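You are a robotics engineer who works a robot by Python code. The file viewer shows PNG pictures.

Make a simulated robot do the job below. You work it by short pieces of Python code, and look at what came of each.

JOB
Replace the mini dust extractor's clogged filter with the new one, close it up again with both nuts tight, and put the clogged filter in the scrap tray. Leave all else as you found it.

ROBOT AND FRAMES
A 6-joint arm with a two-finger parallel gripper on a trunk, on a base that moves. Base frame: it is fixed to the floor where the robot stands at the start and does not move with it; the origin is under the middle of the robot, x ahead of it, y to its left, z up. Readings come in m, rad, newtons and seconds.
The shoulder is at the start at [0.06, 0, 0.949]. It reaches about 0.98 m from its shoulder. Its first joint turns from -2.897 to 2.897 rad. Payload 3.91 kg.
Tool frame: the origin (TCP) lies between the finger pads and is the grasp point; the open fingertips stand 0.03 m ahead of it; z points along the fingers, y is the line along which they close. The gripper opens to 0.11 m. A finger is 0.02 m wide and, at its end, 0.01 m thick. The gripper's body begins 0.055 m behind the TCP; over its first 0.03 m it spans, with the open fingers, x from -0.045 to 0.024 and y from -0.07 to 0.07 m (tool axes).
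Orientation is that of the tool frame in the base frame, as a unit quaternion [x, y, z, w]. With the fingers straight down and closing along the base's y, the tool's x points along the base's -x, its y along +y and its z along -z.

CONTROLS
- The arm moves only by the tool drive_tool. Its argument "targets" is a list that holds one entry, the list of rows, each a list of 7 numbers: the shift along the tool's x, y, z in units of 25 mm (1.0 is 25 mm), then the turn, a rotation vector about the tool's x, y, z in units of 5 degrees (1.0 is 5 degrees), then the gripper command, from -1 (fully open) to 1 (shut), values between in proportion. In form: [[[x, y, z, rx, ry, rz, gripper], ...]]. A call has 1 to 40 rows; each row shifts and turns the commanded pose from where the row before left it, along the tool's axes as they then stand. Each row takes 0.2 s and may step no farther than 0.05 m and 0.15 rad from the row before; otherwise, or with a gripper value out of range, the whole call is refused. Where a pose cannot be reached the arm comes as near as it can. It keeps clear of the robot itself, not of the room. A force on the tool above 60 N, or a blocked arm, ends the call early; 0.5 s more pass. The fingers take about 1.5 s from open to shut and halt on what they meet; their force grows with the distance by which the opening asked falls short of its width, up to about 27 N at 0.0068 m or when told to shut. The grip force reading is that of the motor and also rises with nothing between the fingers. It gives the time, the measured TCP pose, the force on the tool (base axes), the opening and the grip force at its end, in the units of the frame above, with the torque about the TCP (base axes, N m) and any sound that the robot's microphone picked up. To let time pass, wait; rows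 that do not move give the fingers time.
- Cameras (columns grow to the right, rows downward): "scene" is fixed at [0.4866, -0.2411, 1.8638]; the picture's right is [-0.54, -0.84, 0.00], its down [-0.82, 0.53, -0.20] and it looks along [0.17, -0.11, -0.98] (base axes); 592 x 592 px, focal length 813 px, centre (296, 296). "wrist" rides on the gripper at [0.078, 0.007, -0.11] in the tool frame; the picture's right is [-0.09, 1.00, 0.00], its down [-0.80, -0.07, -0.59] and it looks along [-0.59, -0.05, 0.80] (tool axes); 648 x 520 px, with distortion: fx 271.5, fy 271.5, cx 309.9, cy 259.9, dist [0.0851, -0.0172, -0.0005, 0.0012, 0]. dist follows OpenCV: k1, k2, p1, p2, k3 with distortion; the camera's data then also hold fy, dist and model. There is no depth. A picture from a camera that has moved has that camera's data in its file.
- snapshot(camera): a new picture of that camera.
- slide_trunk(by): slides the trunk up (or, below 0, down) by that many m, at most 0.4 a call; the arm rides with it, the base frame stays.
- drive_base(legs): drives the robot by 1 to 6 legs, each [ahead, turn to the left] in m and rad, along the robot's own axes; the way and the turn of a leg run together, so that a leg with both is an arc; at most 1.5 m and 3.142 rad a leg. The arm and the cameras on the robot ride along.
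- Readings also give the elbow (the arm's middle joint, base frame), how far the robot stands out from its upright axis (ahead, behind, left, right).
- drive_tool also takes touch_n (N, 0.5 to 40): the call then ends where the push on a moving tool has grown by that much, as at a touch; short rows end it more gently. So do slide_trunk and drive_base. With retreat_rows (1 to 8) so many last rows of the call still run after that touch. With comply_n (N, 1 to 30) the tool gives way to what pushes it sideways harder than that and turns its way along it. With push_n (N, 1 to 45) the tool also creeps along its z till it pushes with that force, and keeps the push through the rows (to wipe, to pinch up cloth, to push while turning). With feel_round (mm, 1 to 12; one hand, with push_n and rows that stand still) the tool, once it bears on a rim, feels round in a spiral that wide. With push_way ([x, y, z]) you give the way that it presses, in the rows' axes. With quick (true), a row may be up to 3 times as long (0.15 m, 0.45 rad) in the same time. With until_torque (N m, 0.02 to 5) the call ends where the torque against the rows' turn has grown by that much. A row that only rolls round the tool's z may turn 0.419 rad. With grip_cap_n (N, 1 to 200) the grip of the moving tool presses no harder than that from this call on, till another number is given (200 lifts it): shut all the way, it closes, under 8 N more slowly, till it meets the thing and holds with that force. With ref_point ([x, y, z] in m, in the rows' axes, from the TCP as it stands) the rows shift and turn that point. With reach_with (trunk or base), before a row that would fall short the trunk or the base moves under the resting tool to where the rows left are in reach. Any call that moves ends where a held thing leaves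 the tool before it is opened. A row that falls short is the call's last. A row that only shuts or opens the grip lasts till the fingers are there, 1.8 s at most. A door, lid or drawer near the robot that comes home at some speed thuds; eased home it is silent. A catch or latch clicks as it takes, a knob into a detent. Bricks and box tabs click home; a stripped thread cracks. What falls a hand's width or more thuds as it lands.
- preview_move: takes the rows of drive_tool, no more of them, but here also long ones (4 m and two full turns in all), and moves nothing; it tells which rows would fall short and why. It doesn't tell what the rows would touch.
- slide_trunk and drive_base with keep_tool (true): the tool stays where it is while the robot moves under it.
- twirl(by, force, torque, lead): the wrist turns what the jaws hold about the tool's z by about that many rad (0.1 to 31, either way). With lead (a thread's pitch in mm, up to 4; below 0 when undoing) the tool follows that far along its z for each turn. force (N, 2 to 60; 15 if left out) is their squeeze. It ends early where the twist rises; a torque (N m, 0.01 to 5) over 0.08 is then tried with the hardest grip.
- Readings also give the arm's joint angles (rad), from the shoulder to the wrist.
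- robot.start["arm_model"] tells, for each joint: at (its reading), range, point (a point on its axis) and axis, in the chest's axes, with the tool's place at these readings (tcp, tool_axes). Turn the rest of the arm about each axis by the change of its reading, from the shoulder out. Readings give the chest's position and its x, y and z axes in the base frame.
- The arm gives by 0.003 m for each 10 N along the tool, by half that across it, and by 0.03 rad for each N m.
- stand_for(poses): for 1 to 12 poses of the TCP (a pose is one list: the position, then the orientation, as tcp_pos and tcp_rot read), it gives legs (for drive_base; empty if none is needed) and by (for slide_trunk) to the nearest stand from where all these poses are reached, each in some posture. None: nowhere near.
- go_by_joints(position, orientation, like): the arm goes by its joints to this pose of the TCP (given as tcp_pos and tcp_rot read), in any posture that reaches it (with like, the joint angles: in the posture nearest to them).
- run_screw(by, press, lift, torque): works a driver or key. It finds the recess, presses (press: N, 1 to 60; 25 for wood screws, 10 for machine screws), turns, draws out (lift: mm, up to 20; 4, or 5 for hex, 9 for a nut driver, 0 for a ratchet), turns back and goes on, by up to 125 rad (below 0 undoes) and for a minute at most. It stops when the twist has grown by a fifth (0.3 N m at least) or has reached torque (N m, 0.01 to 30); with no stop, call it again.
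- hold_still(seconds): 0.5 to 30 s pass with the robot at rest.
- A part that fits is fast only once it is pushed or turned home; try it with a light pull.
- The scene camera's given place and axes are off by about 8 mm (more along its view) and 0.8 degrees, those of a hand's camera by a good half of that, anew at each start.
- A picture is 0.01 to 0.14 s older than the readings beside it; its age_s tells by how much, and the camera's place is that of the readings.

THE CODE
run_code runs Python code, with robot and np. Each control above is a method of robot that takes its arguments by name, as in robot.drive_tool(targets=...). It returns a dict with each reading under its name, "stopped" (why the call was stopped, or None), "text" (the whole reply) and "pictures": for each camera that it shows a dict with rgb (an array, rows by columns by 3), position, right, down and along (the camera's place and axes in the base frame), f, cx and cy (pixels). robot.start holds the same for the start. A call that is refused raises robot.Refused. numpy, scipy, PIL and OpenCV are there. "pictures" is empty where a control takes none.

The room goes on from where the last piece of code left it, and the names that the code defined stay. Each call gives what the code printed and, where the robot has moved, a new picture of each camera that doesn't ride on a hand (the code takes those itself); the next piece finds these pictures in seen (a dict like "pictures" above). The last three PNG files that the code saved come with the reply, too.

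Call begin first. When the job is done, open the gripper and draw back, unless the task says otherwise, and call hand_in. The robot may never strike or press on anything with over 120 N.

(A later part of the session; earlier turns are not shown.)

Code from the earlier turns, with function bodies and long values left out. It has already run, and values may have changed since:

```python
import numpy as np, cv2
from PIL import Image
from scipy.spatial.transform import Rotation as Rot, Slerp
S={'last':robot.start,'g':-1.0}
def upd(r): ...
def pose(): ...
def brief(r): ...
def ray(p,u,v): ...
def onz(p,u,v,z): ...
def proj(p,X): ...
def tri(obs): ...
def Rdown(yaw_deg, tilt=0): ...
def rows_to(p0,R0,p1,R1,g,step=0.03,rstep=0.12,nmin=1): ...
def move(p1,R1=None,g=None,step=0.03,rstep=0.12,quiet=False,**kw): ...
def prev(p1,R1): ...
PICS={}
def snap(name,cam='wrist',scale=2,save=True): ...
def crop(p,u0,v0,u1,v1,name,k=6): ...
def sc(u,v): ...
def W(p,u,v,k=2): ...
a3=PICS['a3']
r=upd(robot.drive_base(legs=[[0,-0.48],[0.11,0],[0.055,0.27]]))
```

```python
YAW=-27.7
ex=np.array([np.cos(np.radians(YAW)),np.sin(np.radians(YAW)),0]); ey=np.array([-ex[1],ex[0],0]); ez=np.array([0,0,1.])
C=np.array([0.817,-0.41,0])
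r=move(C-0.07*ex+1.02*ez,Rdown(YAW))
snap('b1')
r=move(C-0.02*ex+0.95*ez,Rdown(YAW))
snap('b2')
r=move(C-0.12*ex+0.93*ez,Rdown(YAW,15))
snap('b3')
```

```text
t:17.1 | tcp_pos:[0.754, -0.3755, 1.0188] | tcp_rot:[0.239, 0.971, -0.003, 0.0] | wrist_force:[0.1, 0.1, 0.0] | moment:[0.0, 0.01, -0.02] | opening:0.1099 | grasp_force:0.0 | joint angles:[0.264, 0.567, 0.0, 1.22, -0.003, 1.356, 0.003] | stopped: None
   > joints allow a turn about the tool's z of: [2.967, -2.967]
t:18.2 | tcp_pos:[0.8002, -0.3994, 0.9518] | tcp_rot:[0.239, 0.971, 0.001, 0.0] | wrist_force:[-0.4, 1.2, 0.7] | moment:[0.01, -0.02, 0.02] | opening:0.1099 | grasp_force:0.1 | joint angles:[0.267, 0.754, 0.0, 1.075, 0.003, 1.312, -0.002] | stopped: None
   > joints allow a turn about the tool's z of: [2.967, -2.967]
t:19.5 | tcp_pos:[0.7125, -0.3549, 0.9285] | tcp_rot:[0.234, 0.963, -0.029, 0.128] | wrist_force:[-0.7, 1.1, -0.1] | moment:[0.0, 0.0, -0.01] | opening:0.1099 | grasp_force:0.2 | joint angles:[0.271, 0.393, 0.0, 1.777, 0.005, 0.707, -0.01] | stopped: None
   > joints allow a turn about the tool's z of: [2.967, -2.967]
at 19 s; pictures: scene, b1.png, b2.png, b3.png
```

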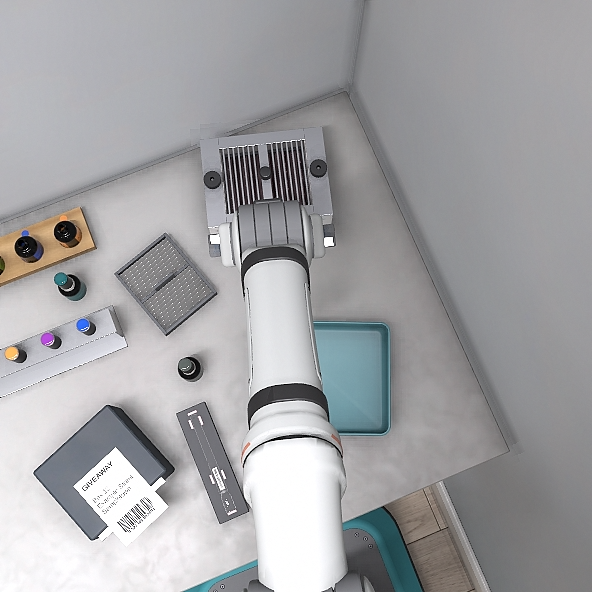

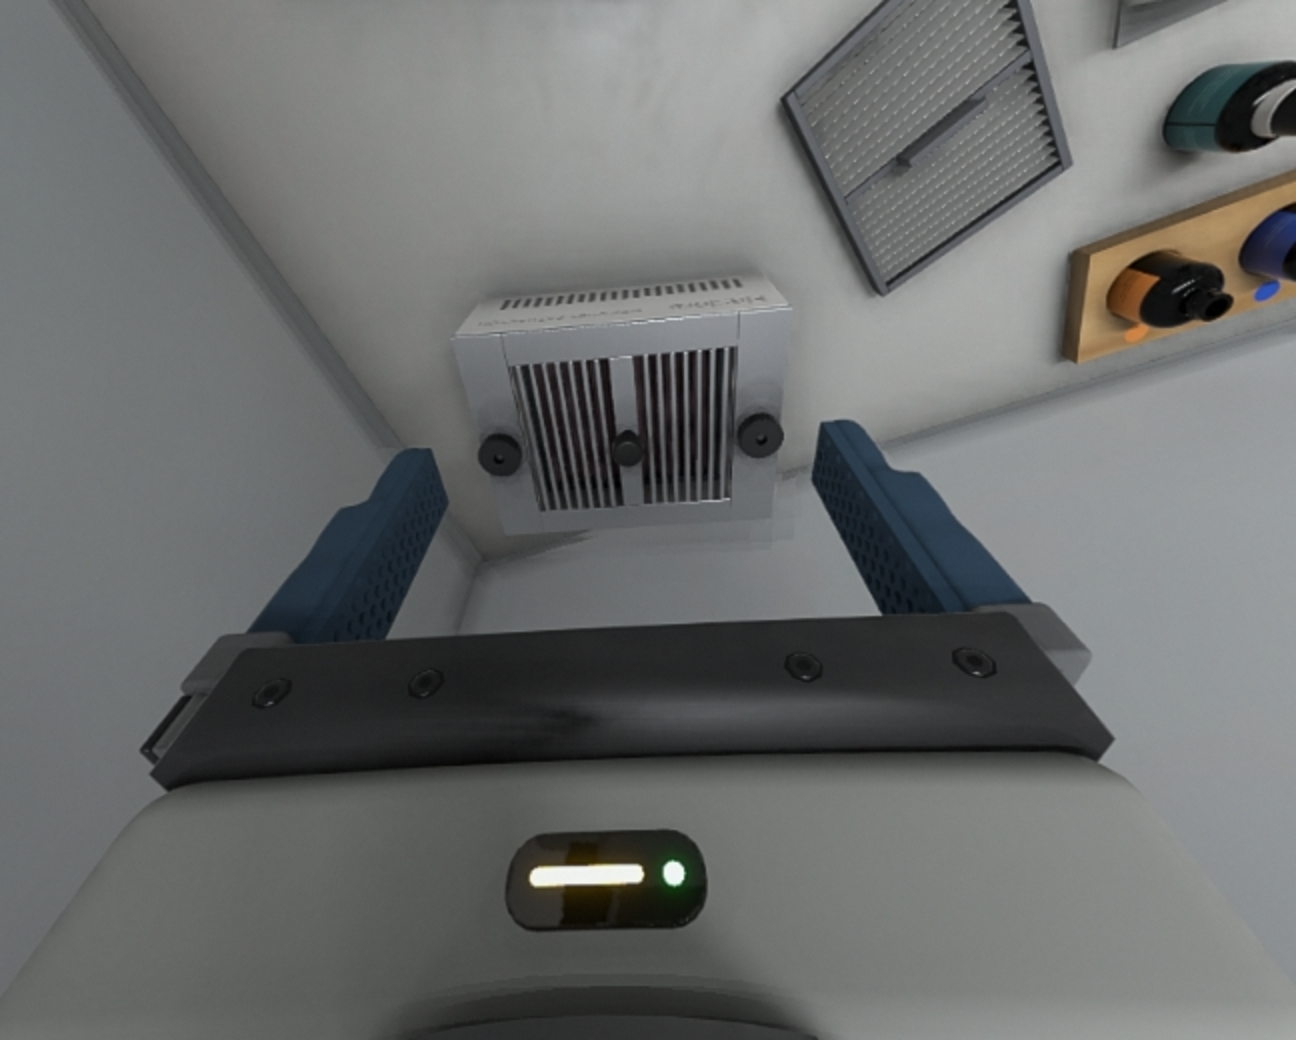

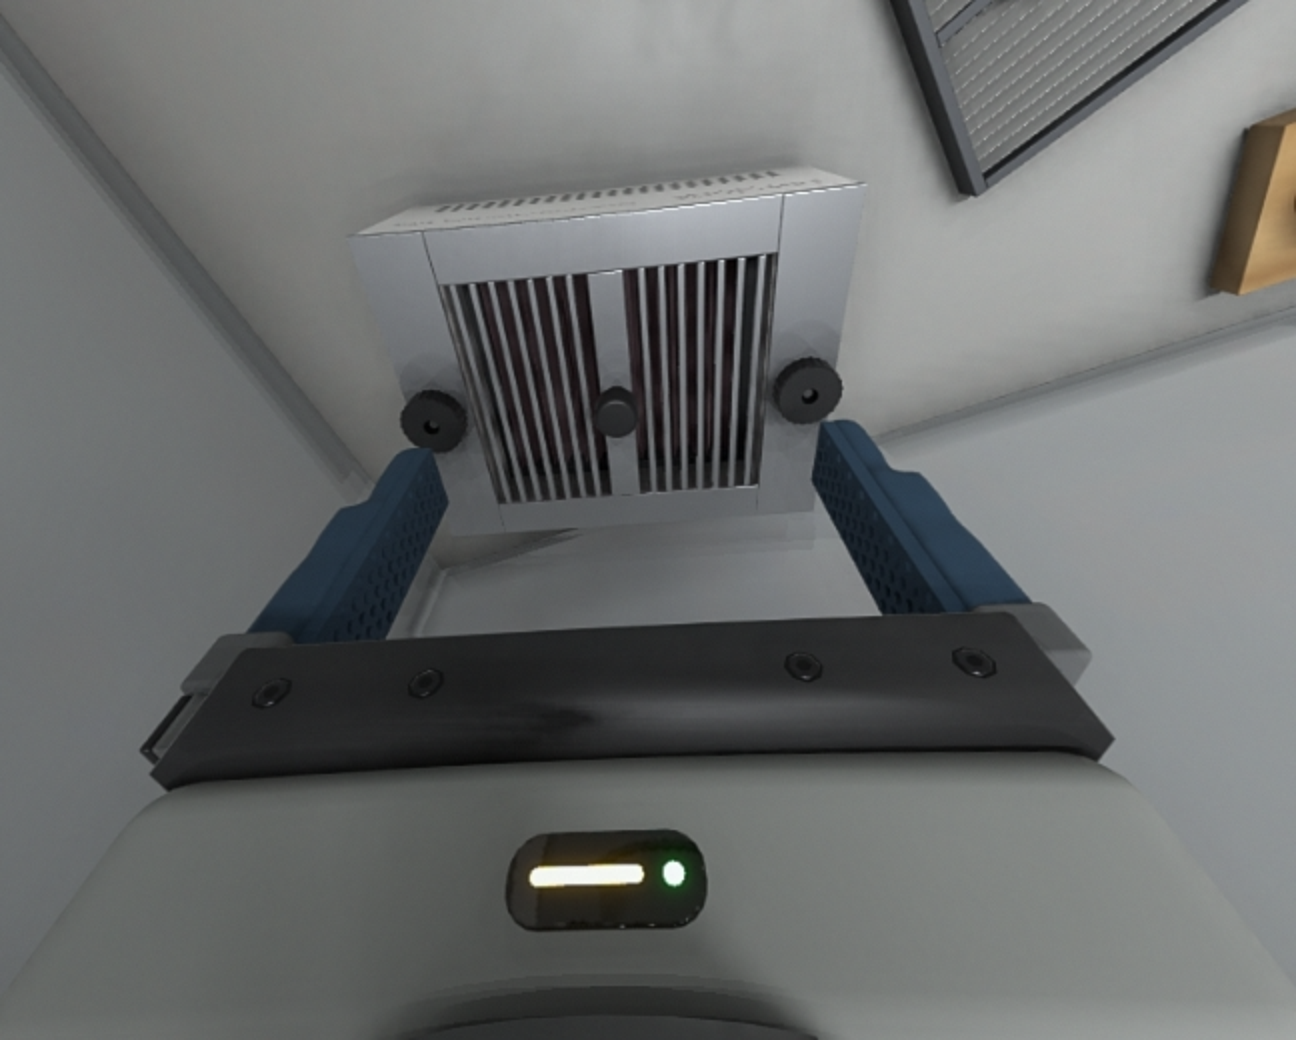

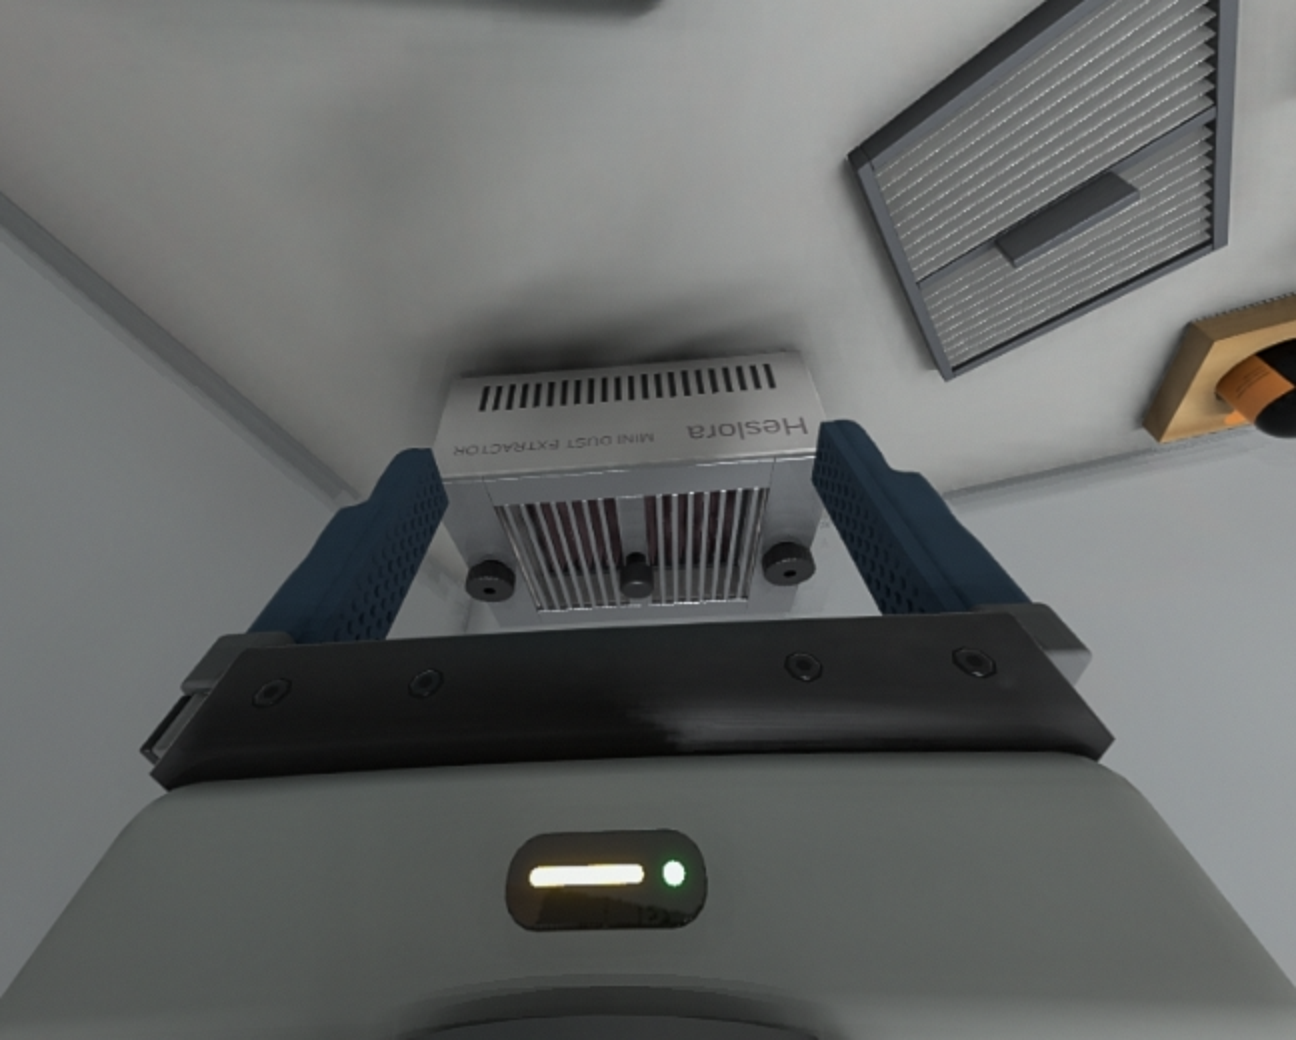

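```python
r=move([0.765,-0.395,0.96],Rdown(YAW))
r=move([0.775,-0.40,0.96],Rdown(50))
snap('c1')
r=move([0.79,-0.36,0.96],Rdown(-110))
snap('c2')
r=move([0.78,-0.27,0.95],Rdown(-70))
snap('c3')
```

```text
t:20.6 | tcp_pos:[0.7641, -0.3975, 0.9606] | tcp_rot:[0.242, 0.97, 0.001, 0.0] | wrist_force:[0.5, -0.8, -0.4] | moment:[0.05, 0.01, 0.0] | opening:0.1099 | grasp_force:0.1 | joint angles:[0.288, 0.649, 0.0, 1.239, 0.0, 1.253, -0.016] | stopped: None
   > joints allow a turn about the tool's z of: [2.967, -2.967]
t:23.3 | tcp_pos:[0.7745, -0.3996, 0.9604] | tcp_rot:[-0.423, 0.906, 0.001, -0.002] | wrist_force:[0.3, -0.3, -0.3] | moment:[0.04, 0.01, 0.01] | opening:0.1099 | grasp_force:0.1 | joint angles:[0.283, 0.682, 0.0, 1.18, -0.002, 1.283, -1.372] | stopped: None
   > joints allow a turn about the tool's z of: [4.363, -1.571]
t:28.4 | tcp_pos:[0.7918, -0.3597, 0.96] | tcp_rot:[0.822, 0.57, 0.0, 0.001] | wrist_force:[0.6, 0.1, -0.4] | moment:[-0.01, 0.01, -0.02] | opening:0.1099 | grasp_force:0.0 | joint angles:[0.218, 0.665, 0.0, 1.211, 0.0, 1.262, 1.496] | stopped: None
   > joints allow a turn about the tool's z of: [1.396, -4.363]
t:30.1 | tcp_pos:[0.7773, -0.2692, 0.9507] | tcp_rot:[0.571, 0.821, 0.0, -0.001] | wrist_force:[0.9, 0.4, 0.1] | moment:[-0.03, 0.03, 0.0] | opening:0.1099 | grasp_force:0.0 | joint angles:[0.087, 0.555, 0.0, 1.424, -0.002, 1.164, 0.911] | stopped: None
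   > joints allow a turn about the tool's z of: [2.094, -3.84]
at 30 s; pictures: scene, c1.png, c2.png, c3.png
```

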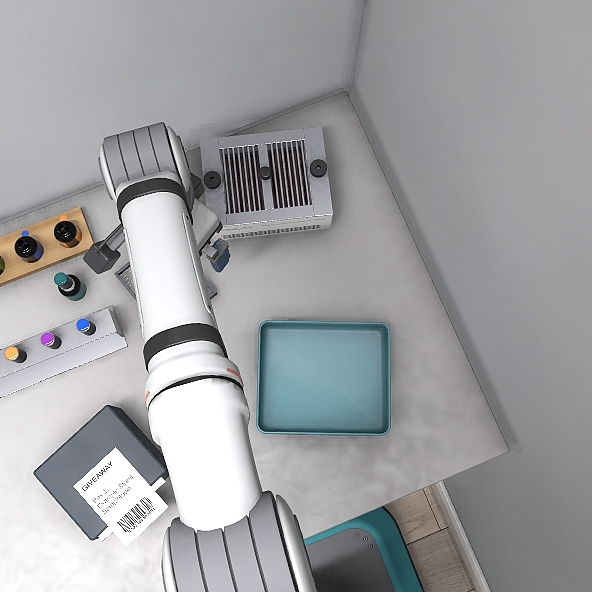

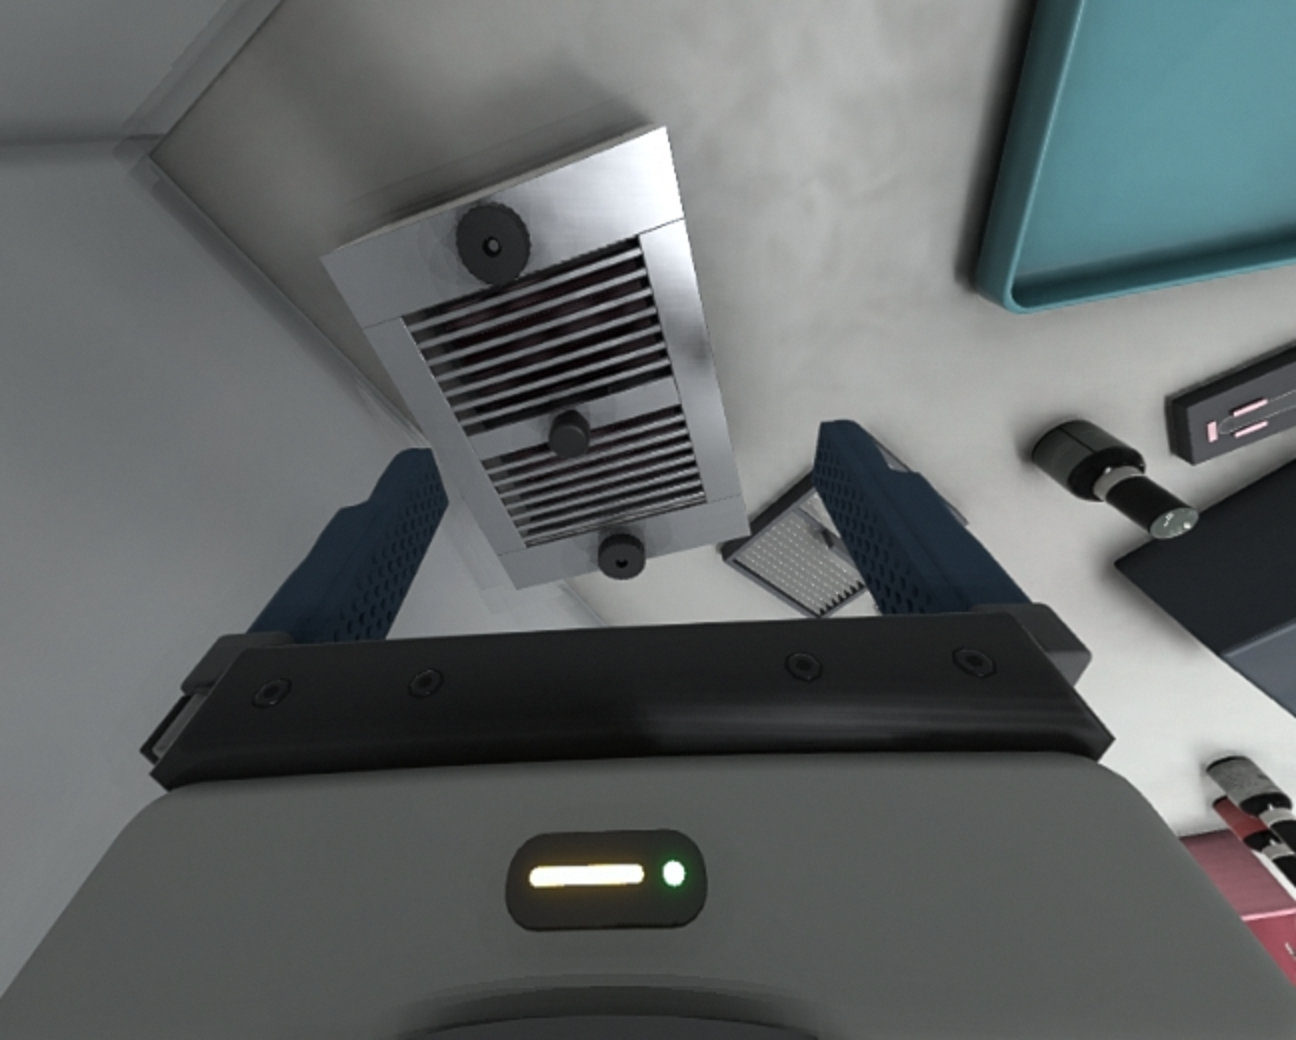

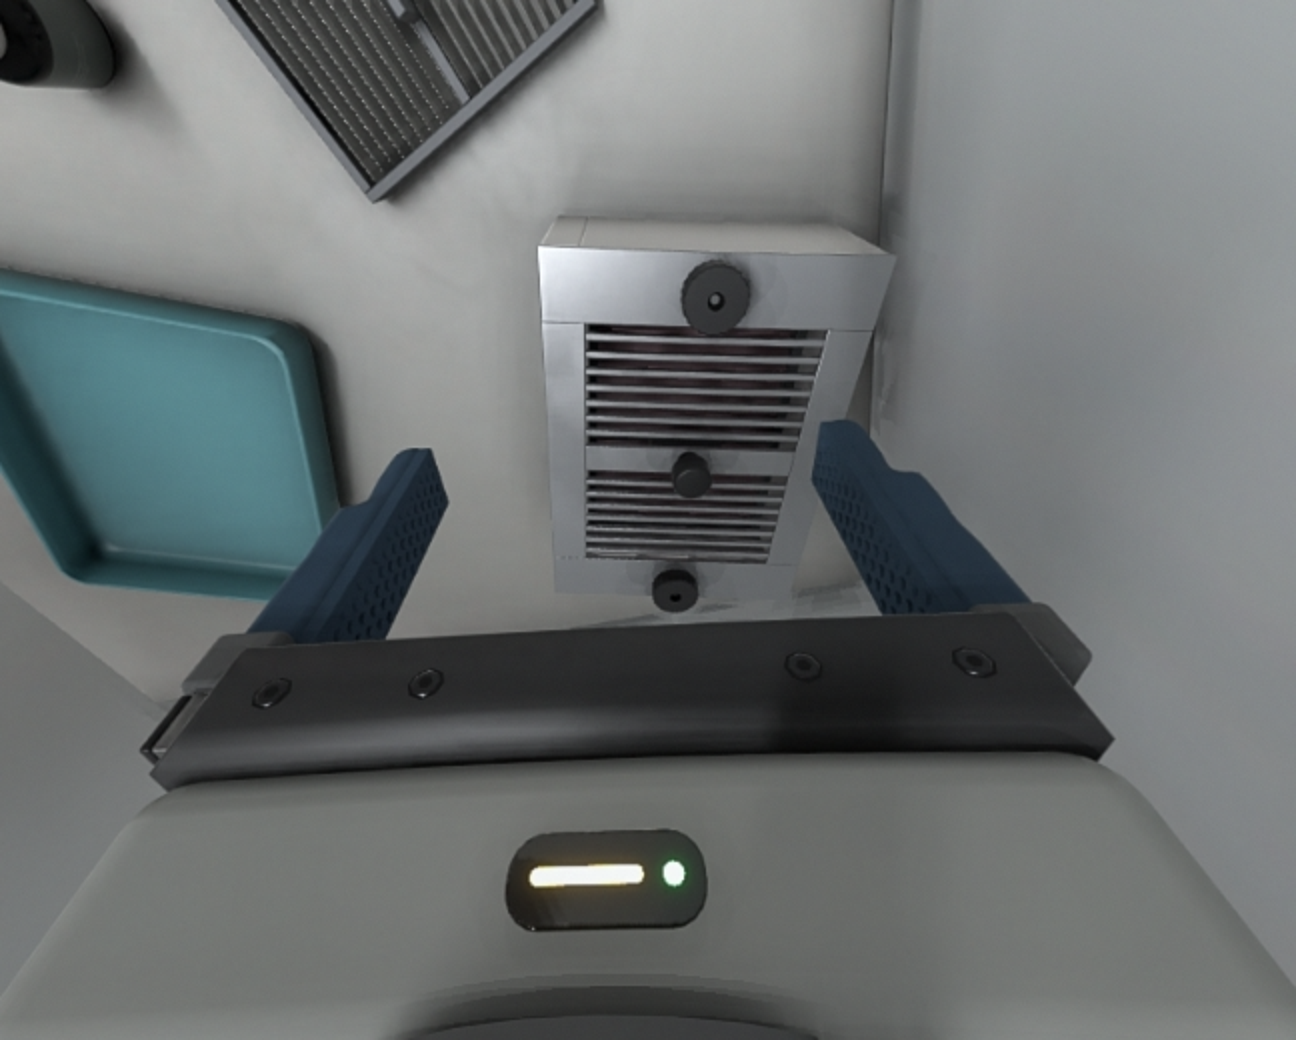

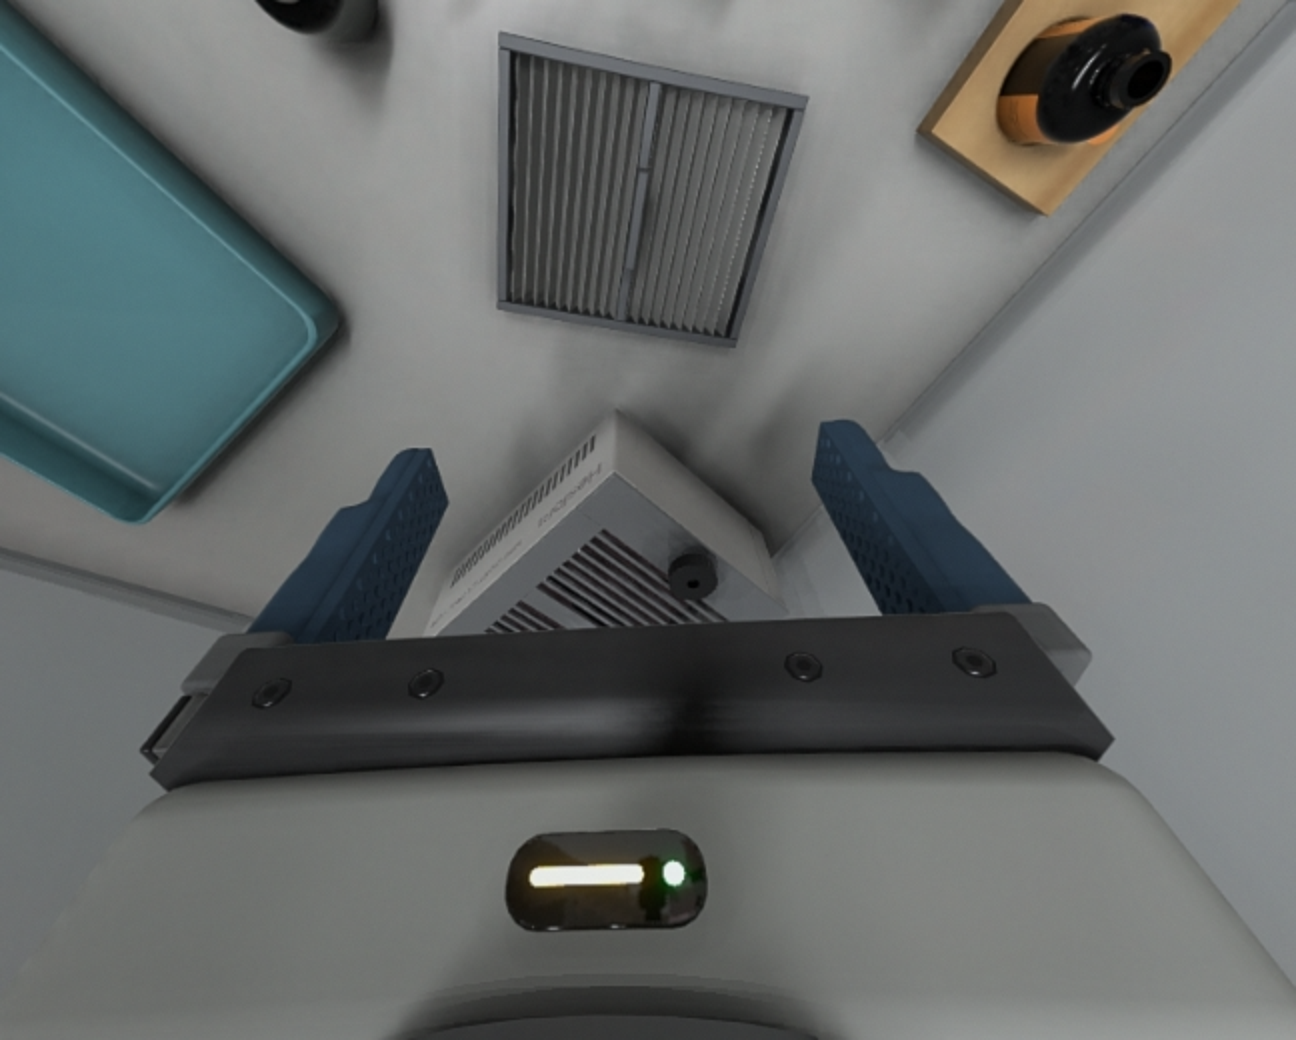

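```python
from scipy.optimize import least_squares
from PIL import ImageDraw
OBS={
'b1':dict(FL=(792,308),FR=(453,338),BR=(506,534),BL=(771,516),nL=(761,438),nR=(499,459),F1=(781,99),F2=(883,294),F3=(1072,164)),
'b2':dict(FL=(866,183),FR=(349,236),BL=(813,511),nL=(810,395),nR=(431,427),F2=(976,196)),
'b3':dict(nL=(790,573),nR=(489,590),F1=(848,155),F2=(947,380),F3=(1227,245)),
'c1':dict(FR=(665,126),BR=(322,257),FL=(749,534),BL=(517,589),nR=(492,246),nL=(621,563)),
'c2':dict(FL=(538,246),BL=(895,256),FR=(556,592),nL=(715,300),nR=(675,597),F1=(373,202)),
'c3':dict(FL=(616,472),nL=(693,583),F3=(808,97),F1=(498,308),F2=(736,347)),
}
def cam_with(p,x):
    tp,R=p['tcp']; q=dict(p)
    M=np.stack([p['right'],p['down'],p['along']],1)
    U,_,Vt=np.linalg.svd(M); M=U@Vt
    M2=M@Rot.from_rotvec(x[3:6]).as_matrix()
    q['position']=np.array(p['position'])+R.apply(x[:3]); q['right'],q['down'],q['along']=M2.T
    return q
def BA(OBS,prior=True):
    names=sorted({k for o in OBS.values() for k in o})
    X0=[tri([W(PICS[i],*o[n]) for i,o in OBS.items() if n in o])[0] for n in names]
    def res(x):
        out=[]
        for i,o in OBS.items():
            q=cam_with(PICS[i],x[:6])
            for n,(u,v) in o.items():
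                j=names.index(n); out+=list((proj(q,x[6+3*j:9+3*j])[0]-np.array(W(0,u,v)[1:]))/0.5)
        out+=list(x[:3]/0.004)+list(x[3:6]/0.008)
        return np.array(out)
    s=least_squares(res,np.r_[np.zeros(6),np.ravel(X0)],loss='soft_l1',x_scale=0.001)
    cov=np.linalg.inv(s.jac.T@s.jac)
    print('cam',s.x[:6],'sd',np.sqrt(np.diag(cov))[:6],'rms px',np.sqrt(np.mean((s.fun[:-6]*.5)**2)))
    k=0
    for i,o in OBS.items():
        print(i,{n:tuple(np.round(s.fun[k+2*j:k+2*j+2]*.5,1).tolist()) for j,n in enumerate(o)}); k+=2*len(o)
    P={n:s.x[6+3*j:9+3*j] for j,n in enumerate(names)}
    for j,n in enumerate(names): print(n,P[n],np.sqrt(np.diag(cov))[6+3*j:9+3*j])
    return s.x[:6],P
XC,P=BA(OBS)
def mosaic(items,name,h=10,k=10,cols=8):
    T=2*h*k; n=len(items); im=Image.new('RGB',(cols*T,((n+cols-1)//cols)*T))
    for j,(lab,p,u,v) in enumerate(items):
        u0=int(round(u))-h; v0=int(round(v))-h
        t=Image.fromarray(p['rgb']).crop((u0,v0,u0+2*h,v0+2*h))
        a=np.array(t).astype(float); a=(a-a.min())/(a.max()-a.min()+1e-6)*255
        t=Image.fromarray(a.astype('uint8')).resize((T,T),Image.BICUBIC); d=ImageDraw.Draw(t)
        x=(u-u0+.5)*k;y=(v-v0+.5)*k; d.line([x-6,y,x+6,y],fill='red');d.line([x,y-6,x,y+6],fill='red'); d.text((2,2),lab,fill='yellow')
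        im.paste(t,((j%cols)*T,(j//cols)*T))
    im.save(name+'.png')
mosaic([(i+n,)+W(PICS[i],*uv) for i,o in OBS.items() for n,uv in o.items()],'mos')
```

```text
cam [ 0.0017 -0.0032  0.0035  0.0031  0.0093 -0.0036] sd [0.0008 0.0007 0.0016 0.0029 0.0029 0.0035] rms px 0.8468551786514954
b1 {'FL': (0.4, -0.5), 'FR': (0.3, -0.2), 'BR': (0.1, 0.1), 'BL': (-0.3, 0.5), 'nL': (0.2, 0.3), 'nR': (0.3, -0.1), 'F1': (-1.7, -1.1), 'F2': (-0.0, 0.7), 'F3': (-0.0, 0.3)}
b2 {'FL': (-0.2, 1.1), 'FR': (-0.9, 1.3), 'BL': (-1.0, 0.3), 'nL': (-0.9, 0.8), 'nR': (-0.7, 0.6), 'F2': (-0.1, 0.2)}
b3 {'nL': (1.1, -0.1), 'nR': (2.3, 0.5), 'F1': (0.3, 1.6), 'F2': (0.5, -0.1), 'F3': (0.2, -0.3)}
c1 {'FR': (0.4, 0.0), 'BR': (0.0, -0.1), 'FL': (0.8, -0.4), 'BL': (0.0, 0.5), 'nR': (0.6, -1.1), 'nL': (1.0, -0.7)}
c2 {'FL': (-0.0, -2.2), 'BL': (-0.7, -1.3), 'FR': (0.0, -2.2), 'nL': (-0.1, -0.8), 'nR': (0.1, -2.1), 'F1': (1.2, -0.2)}
c3 {'FL': (-0.5, 2.2), 'nL': (-0.5, 0.6), 'F3': (0.0, 0.2), 'F1': (-0.8, -0.6), 'F2': (-1.0, -0.2)}
BL [ 0.8882 -0.3602  0.8672] [0.001  0.0006 0.002 ]
BR [ 0.8166 -0.4975  0.8673] [0.001  0.0009 0.0025]
F1 [ 0.721  -0.274   0.8034] [0.0007 0.0006 0.0019]
F2 [ 0.8272 -0.2591  0.8117] [0.0007 0.0005 0.0014]
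F3 [ 0.817  -0.174   0.8126] [0.0006 0.0006 0.0018]
FL [ 0.7853 -0.3068  0.8664] [0.0004 0.0006 0.002 ]
FR [ 0.7145 -0.4454  0.8649] [0.0005 0.0005 0.002 ]
nL [ 0.8312 -0.3438  0.8793] [0.0004 0.0004 0.0014]
nR [ 0.771  -0.4621  0.8783] [0.0005 0.0006 0.0015]
at 30 s; pictures: mos.png
```

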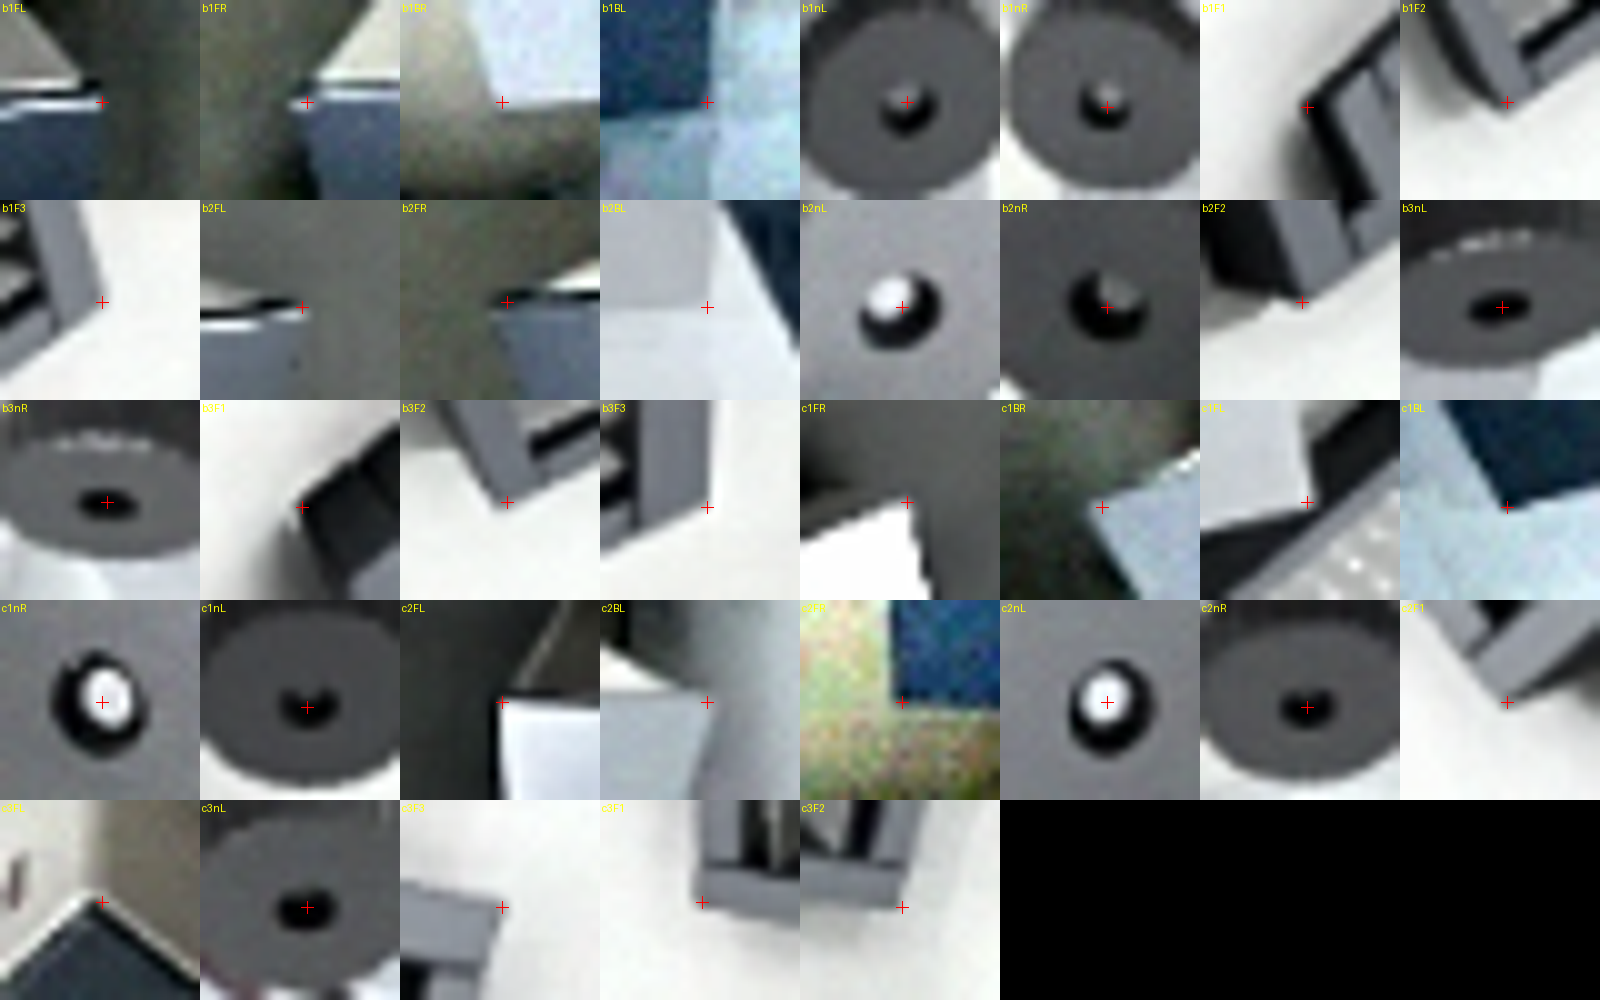

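```python
r=upd(robot.hold_still(seconds=1.0)); brief(r)
p=snap('c3b',save=False); q=PICS['c3']
for k in ('position','right','down','along','age_s'): print(k,p[k],q[k])
a=cv2.cvtColor(p['rgb'],cv2.COLOR_RGB2GRAY)[0:200,200:450].astype('f4'); b=cv2.cvtColor(q['rgb'],cv2.COLOR_RGB2GRAY)[0:200,200:450].astype('f4')
print(cv2.phaseCorrelate(a,b))
for n,q in PICS.items():
    tp,R=q['tcp']; print(n,R.inv().apply(q['position']-tp),R.inv().apply(q['along']),R.inv().apply(q['right']),q['age_s'])
print(robot.snapshot(camera='wrist').keys())
```

```text
t:31.1 | tcp_pos:[0.7771, -0.2693, 0.9509] | tcp_rot:[0.572, 0.82, 0.0, -0.001] | wrist_force:[0.4, -0.3, 0.4] | moment:[-0.02, 0.02, 0.02] | opening:0.1099 | grasp_force:0.0 | joint angles:[0.087, 0.555, 0.0, 1.424, -0.002, 1.164, 0.913] | stopped: None
   > mean force: [-0.08, -0.03, -0.19]
position [ 0.7582 -0.1938  1.0613] [ 0.7582 -0.1937  1.0611]
right [ 0.9645  0.264  -0.0027] [ 0.9639  0.2664 -0.0027]
down [ 0.2141 -0.7761  0.5932] [ 0.2159 -0.7752  0.5937]
along [ 0.1545 -0.5727 -0.8051] [ 0.156  -0.5728 -0.8047]
age_s 0.051 0.048
((-0.10021997323754306, 0.014430329227607785), 0.9264146868896485)
a1 [ 0.0773  0.0062 -0.1071] [-0.5921 -0.0497  0.8042] [-0.0876  0.9962 -0.0029] 0.046
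a2 [ 0.078   0.0062 -0.1087] [-0.5936 -0.0529  0.803 ] [-0.0875  0.9962  0.0008] 0.021
a3 [ 0.0777  0.0064 -0.1085] [-0.5924 -0.0522  0.804 ] [-0.0892  0.996  -0.0009] 0.028
b1 [ 0.0783  0.0062 -0.1077] [-0.5913 -0.0497  0.805 ] [-0.0862  0.9963 -0.0018] 0.039
b2 [ 0.0788  0.0074 -0.1075] [-0.5919 -0.0498  0.8045] [-0.0858  0.9962 -0.0013] 0.026
b3 [ 0.0803  0.0053 -0.1085] [-0.5933 -0.0565  0.8031] [-0.0905  0.9959  0.0033] 0.03
c1 [ 0.0775  0.0056 -0.1078] [-0.5923 -0.0519  0.8041] [-0.0877  0.9961 -0.0005] 0.042
c2 [ 0.0773  0.0059 -0.1093] [-0.5922 -0.0484  0.8044] [-0.0871  0.9963 -0.0041] 0.043
c3 [ 0.0776  0.0082 -0.1103] [-0.5926 -0.0521  0.8038] [-0.0857  0.9964  0.0014] 0.048
c3b [ 0.0776  0.0082 -0.1103] [-0.5921 -0.0519  0.8042] [-0.0853  0.9963  0.0014] 0.051
dict_keys(['stopped', 'text', 'taken', 'pictures'])
at 31 s; pictures: scene
```

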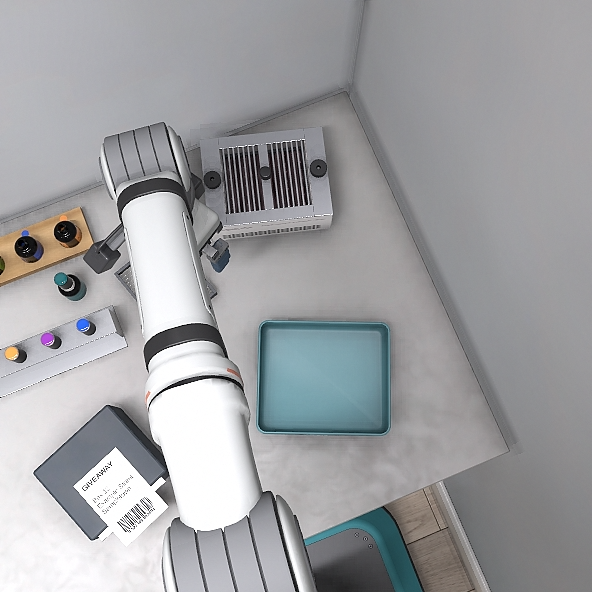

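```python
AM=robot.start['arm_model']
def fk(r,chest=None):
    q=np.array(r['joint angles']); T=np.eye(4)
    for i in range(7):
        ax=np.array(AM['axis'][i]); 
        if np.linalg.norm(ax)<.5: continue
        Rm=Rot.from_rotvec(ax/np.linalg.norm(ax)*(q[i]-AM['at'][i])).as_matrix(); pt=np.array(AM['point'][i])
        Ti=np.eye(4); Ti[:3,:3]=Rm; Ti[:3,3]=pt-Rm@pt; T=T@Ti
    p=T[:3,:3]@AM['tcp']+T[:3,3]; Rm=T[:3,:3]@np.array(AM['tool_axes']).T
    A=np.array(r['chest axes']).T if chest is None else chest[1]; c=np.array(r['chest position']) if chest is None else chest[0]
    return A@p+c, Rot.from_matrix(A@Rm)
print(S['last']['chest axes'],S['last']['chest position'])
ref=cv2.cvtColor(PICS['c3b']['rgb'],cv2.COLOR_RGB2GRAY)[0:200,200:450].astype('f4')
for i,d in enumerate([(0.6,0,0),(0,0.6,0),(0,0,-0.6),(-0.6,0,0),(0,-0.6,0)]):
    r=upd(robot.drive_tool(targets=[[list(d)+[0,0,0,-1]]]))
    r=upd(robot.drive_tool(targets=[[[-x for x in d]+[0,0,0,-1],[0,0,0,0,0,0,-1]]]))
    p=snap('tmp',save=False)
    a=cv2.cvtColor(p['rgb'],cv2.COLOR_RGB2GRAY)[0:200,200:450].astype('f4')
    print(r['tcp_pos'],r['tcp_rot'],p['position'],p['along'],fk(r)[0],r['chest position'],r['joint angles'],np.round(cv2.phaseCorrelate(ref,a)[0],2))
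```

```text
[[0.9768, -0.2143, -0.0002], [0.2143, 0.9768, 0.0], [0.0002, 0.0, 1.0]] [0.1499, -0.0776, 0.9477]
[0.7784, -0.2703, 0.9516] [0.571, 0.821, -0.001, -0.001] [ 0.7573 -0.1938  1.0597] [ 0.1551 -0.573  -0.8048] [ 0.7787 -0.2687  0.9492] [0.1501, -0.0777, 0.9477] [0.087, 0.557, 0.0, 1.424, 0.0, 1.164, 0.913] [-0.36 -0.16]
[0.7784, -0.2697, 0.9501] [0.571, 0.821, 0.0, 0.0] [ 0.7565 -0.1953  1.0579] [ 0.1548 -0.5736 -0.8043] [ 0.7781 -0.2698  0.9486] [0.1499, -0.0777, 0.9477] [0.089, 0.557, 0.0, 1.426, 0.0, 1.161, 0.911] [ 0.22 -0.48]
[0.7778, -0.2699, 0.9499] [0.571, 0.821, 0.0, 0.0] [ 0.7573 -0.1963  1.0589] [ 0.1558 -0.5736 -0.8042] [ 0.7782 -0.2711  0.9494] [0.1498, -0.0776, 0.9477] [0.091, 0.557, 0.0, 1.424, 0.0, 1.161, 0.909] [1.32 0.58]
[0.7771, -0.2728, 0.9501] [0.572, 0.82, -0.001, 0.0] [ 0.7562 -0.1967  1.0589] [ 0.1552 -0.5744 -0.8038] [ 0.7781 -0.2728  0.9492] [0.1501, -0.0778, 0.9477] [0.093, 0.557, 0.0, 1.424, -0.002, 1.161, 0.908] [ 1.52 -0.99]
[0.7784, -0.2699, 0.9514] [0.572, 0.82, -0.001, 0.0] [ 0.7562 -0.1949  1.0609] [ 0.1556 -0.5736 -0.8042] [ 0.7777 -0.2701  0.95  ] [0.1498, -0.0776, 0.9477] [0.089, 0.555, 0.0, 1.426, -0.002, 1.162, 0.911] [ 1.12 -0.82]
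at 38 s; pictures: scene
```

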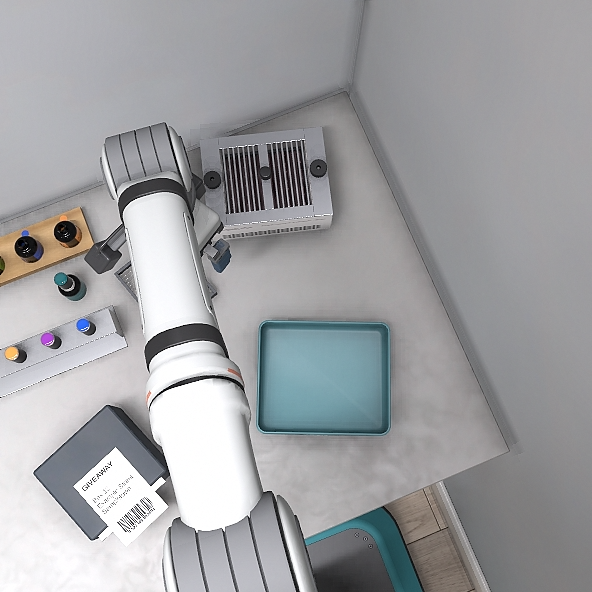

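```python
def G(o): return float(np.clip(1-2*o/0.11,-1,1))
for nm,pts in (('c2',[(891,20),(881,220)]),('c1',[(152,155),(280,5),(300,310)]),('b2',[(20,75),(320,450),(900,432),(1280,322)])):
    q=cam_with(PICS[nm],XC); print(nm,[onz(*W(q,u,v),0.798)[:2] for u,v in pts])
q=cam_with(PICS['c1'],XC); 
# wall corner line: rays in c1 and b1
for nm,pts in (('c1',[(5,143),(110,137)]),('b1',[(459,630),(475,575)]),('b2',[(418,630),(437,575)])):
    q=cam_with(PICS[nm],XC); print(nm,[onz(*W(q,u,v),z)[:2] for (u,v) in pts for z in (0.8,0.85,0.9)])
r=move([0.76,-0.42,0.96],Rdown(-30),g=G(0.05))
r=move([P['nR'][0],P['nR'][1],0.93],Rdown(-30))
snap('d1')
r=move([P['nR'][0],P['nR'][1],0.93],Rdown(20))
snap('d2')
r=move([P['nR'][0],P['nR'][1],0.93],Rdown(-100))
snap('d3')
```

```text
c2 [array([ 0.9196, -0.3091]), array([ 0.9083, -0.3703])]
c1 [array([ 0.8631, -0.5715]), array([ 0.7866, -0.5569]), array([ 0.8777, -0.5074])]
b2 [array([ 0.6188, -0.5312]), array([ 0.7689, -0.5656]), array([ 0.9217, -0.3049]), array([ 0.9559, -0.1557])]
c1 [array([ 0.8973, -0.6078]), array([ 0.8642, -0.5797]), array([ 0.8312, -0.5516]), array([ 0.8673, -0.5828]), array([ 0.8399, -0.5594]), array([ 0.8125, -0.536 ])]
b1 [array([ 0.9111, -0.64  ]), array([ 0.876 , -0.5928]), array([ 0.841 , -0.5456]), array([ 0.8702, -0.5869]), array([ 0.8415, -0.5479]), array([ 0.8127, -0.5089])]
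b2 [array([ 0.8952, -0.6197]), array([ 0.8631, -0.5686]), array([ 0.8309, -0.5176]), array([ 0.8653, -0.575 ]), array([ 0.839 , -0.5327]), array([ 0.8127, -0.4904])]
t:39.4 | tcp_pos:[0.7606, -0.4205, 0.9577] | tcp_rot:[0.258, 0.966, 0.001, 0.001] | wrist_force:[-0.3, 0.3, -0.1] | moment:[-0.05, 0.0, 0.02] | opening:0.0504 | grasp_force:0.0 | joint angles:[0.325, 0.672, 0.0, 1.204, 0.005, 1.265, -0.023] | stopped: None
   > joints allow a turn about the tool's z of: [2.967, -2.967]
t:40.3 | tcp_pos:[0.7687, -0.4624, 0.9306] | tcp_rot:[0.258, 0.966, 0.002, 0.0] | wrist_force:[0.0, 0.4, 0.3] | moment:[0.0, -0.01, 0.01] | opening:0.0504 | grasp_force:0.0 | joint angles:[0.37, 0.778, 0.0, 1.087, 0.003, 1.274, -0.066] | stopped: None
   > joints allow a turn about the tool's z of: [2.967, -2.793]
t:42.2 | tcp_pos:[0.771, -0.4609, 0.9297] | tcp_rot:[-0.172, 0.985, -0.001, -0.001] | wrist_force:[0.8, 0.0, -0.4] | moment:[0.03, 0.01, 0.01] | opening:0.0504 | grasp_force:0.2 | joint angles:[0.365, 0.785, 0.0, 1.077, -0.003, 1.281, -0.927] | stopped: None
   > joints allow a turn about the tool's z of: [3.84, -2.094]
t:46.3 | tcp_pos:[0.7715, -0.4644, 0.9297] | tcp_rot:[0.766, 0.643, 0.0, 0.0] | wrist_force:[-0.1, -0.7, -0.7] | moment:[-0.02, 0.01, -0.01] | opening:0.0504 | grasp_force:0.1 | joint angles:[0.368, 0.791, 0.0, 1.066, -0.002, 1.286, 1.157] | stopped: None
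   > joints allow a turn about the tool's z of: [1.745, -4.014]
at 46 s; pictures: scene, d1.png, d2.png, d3.png
```

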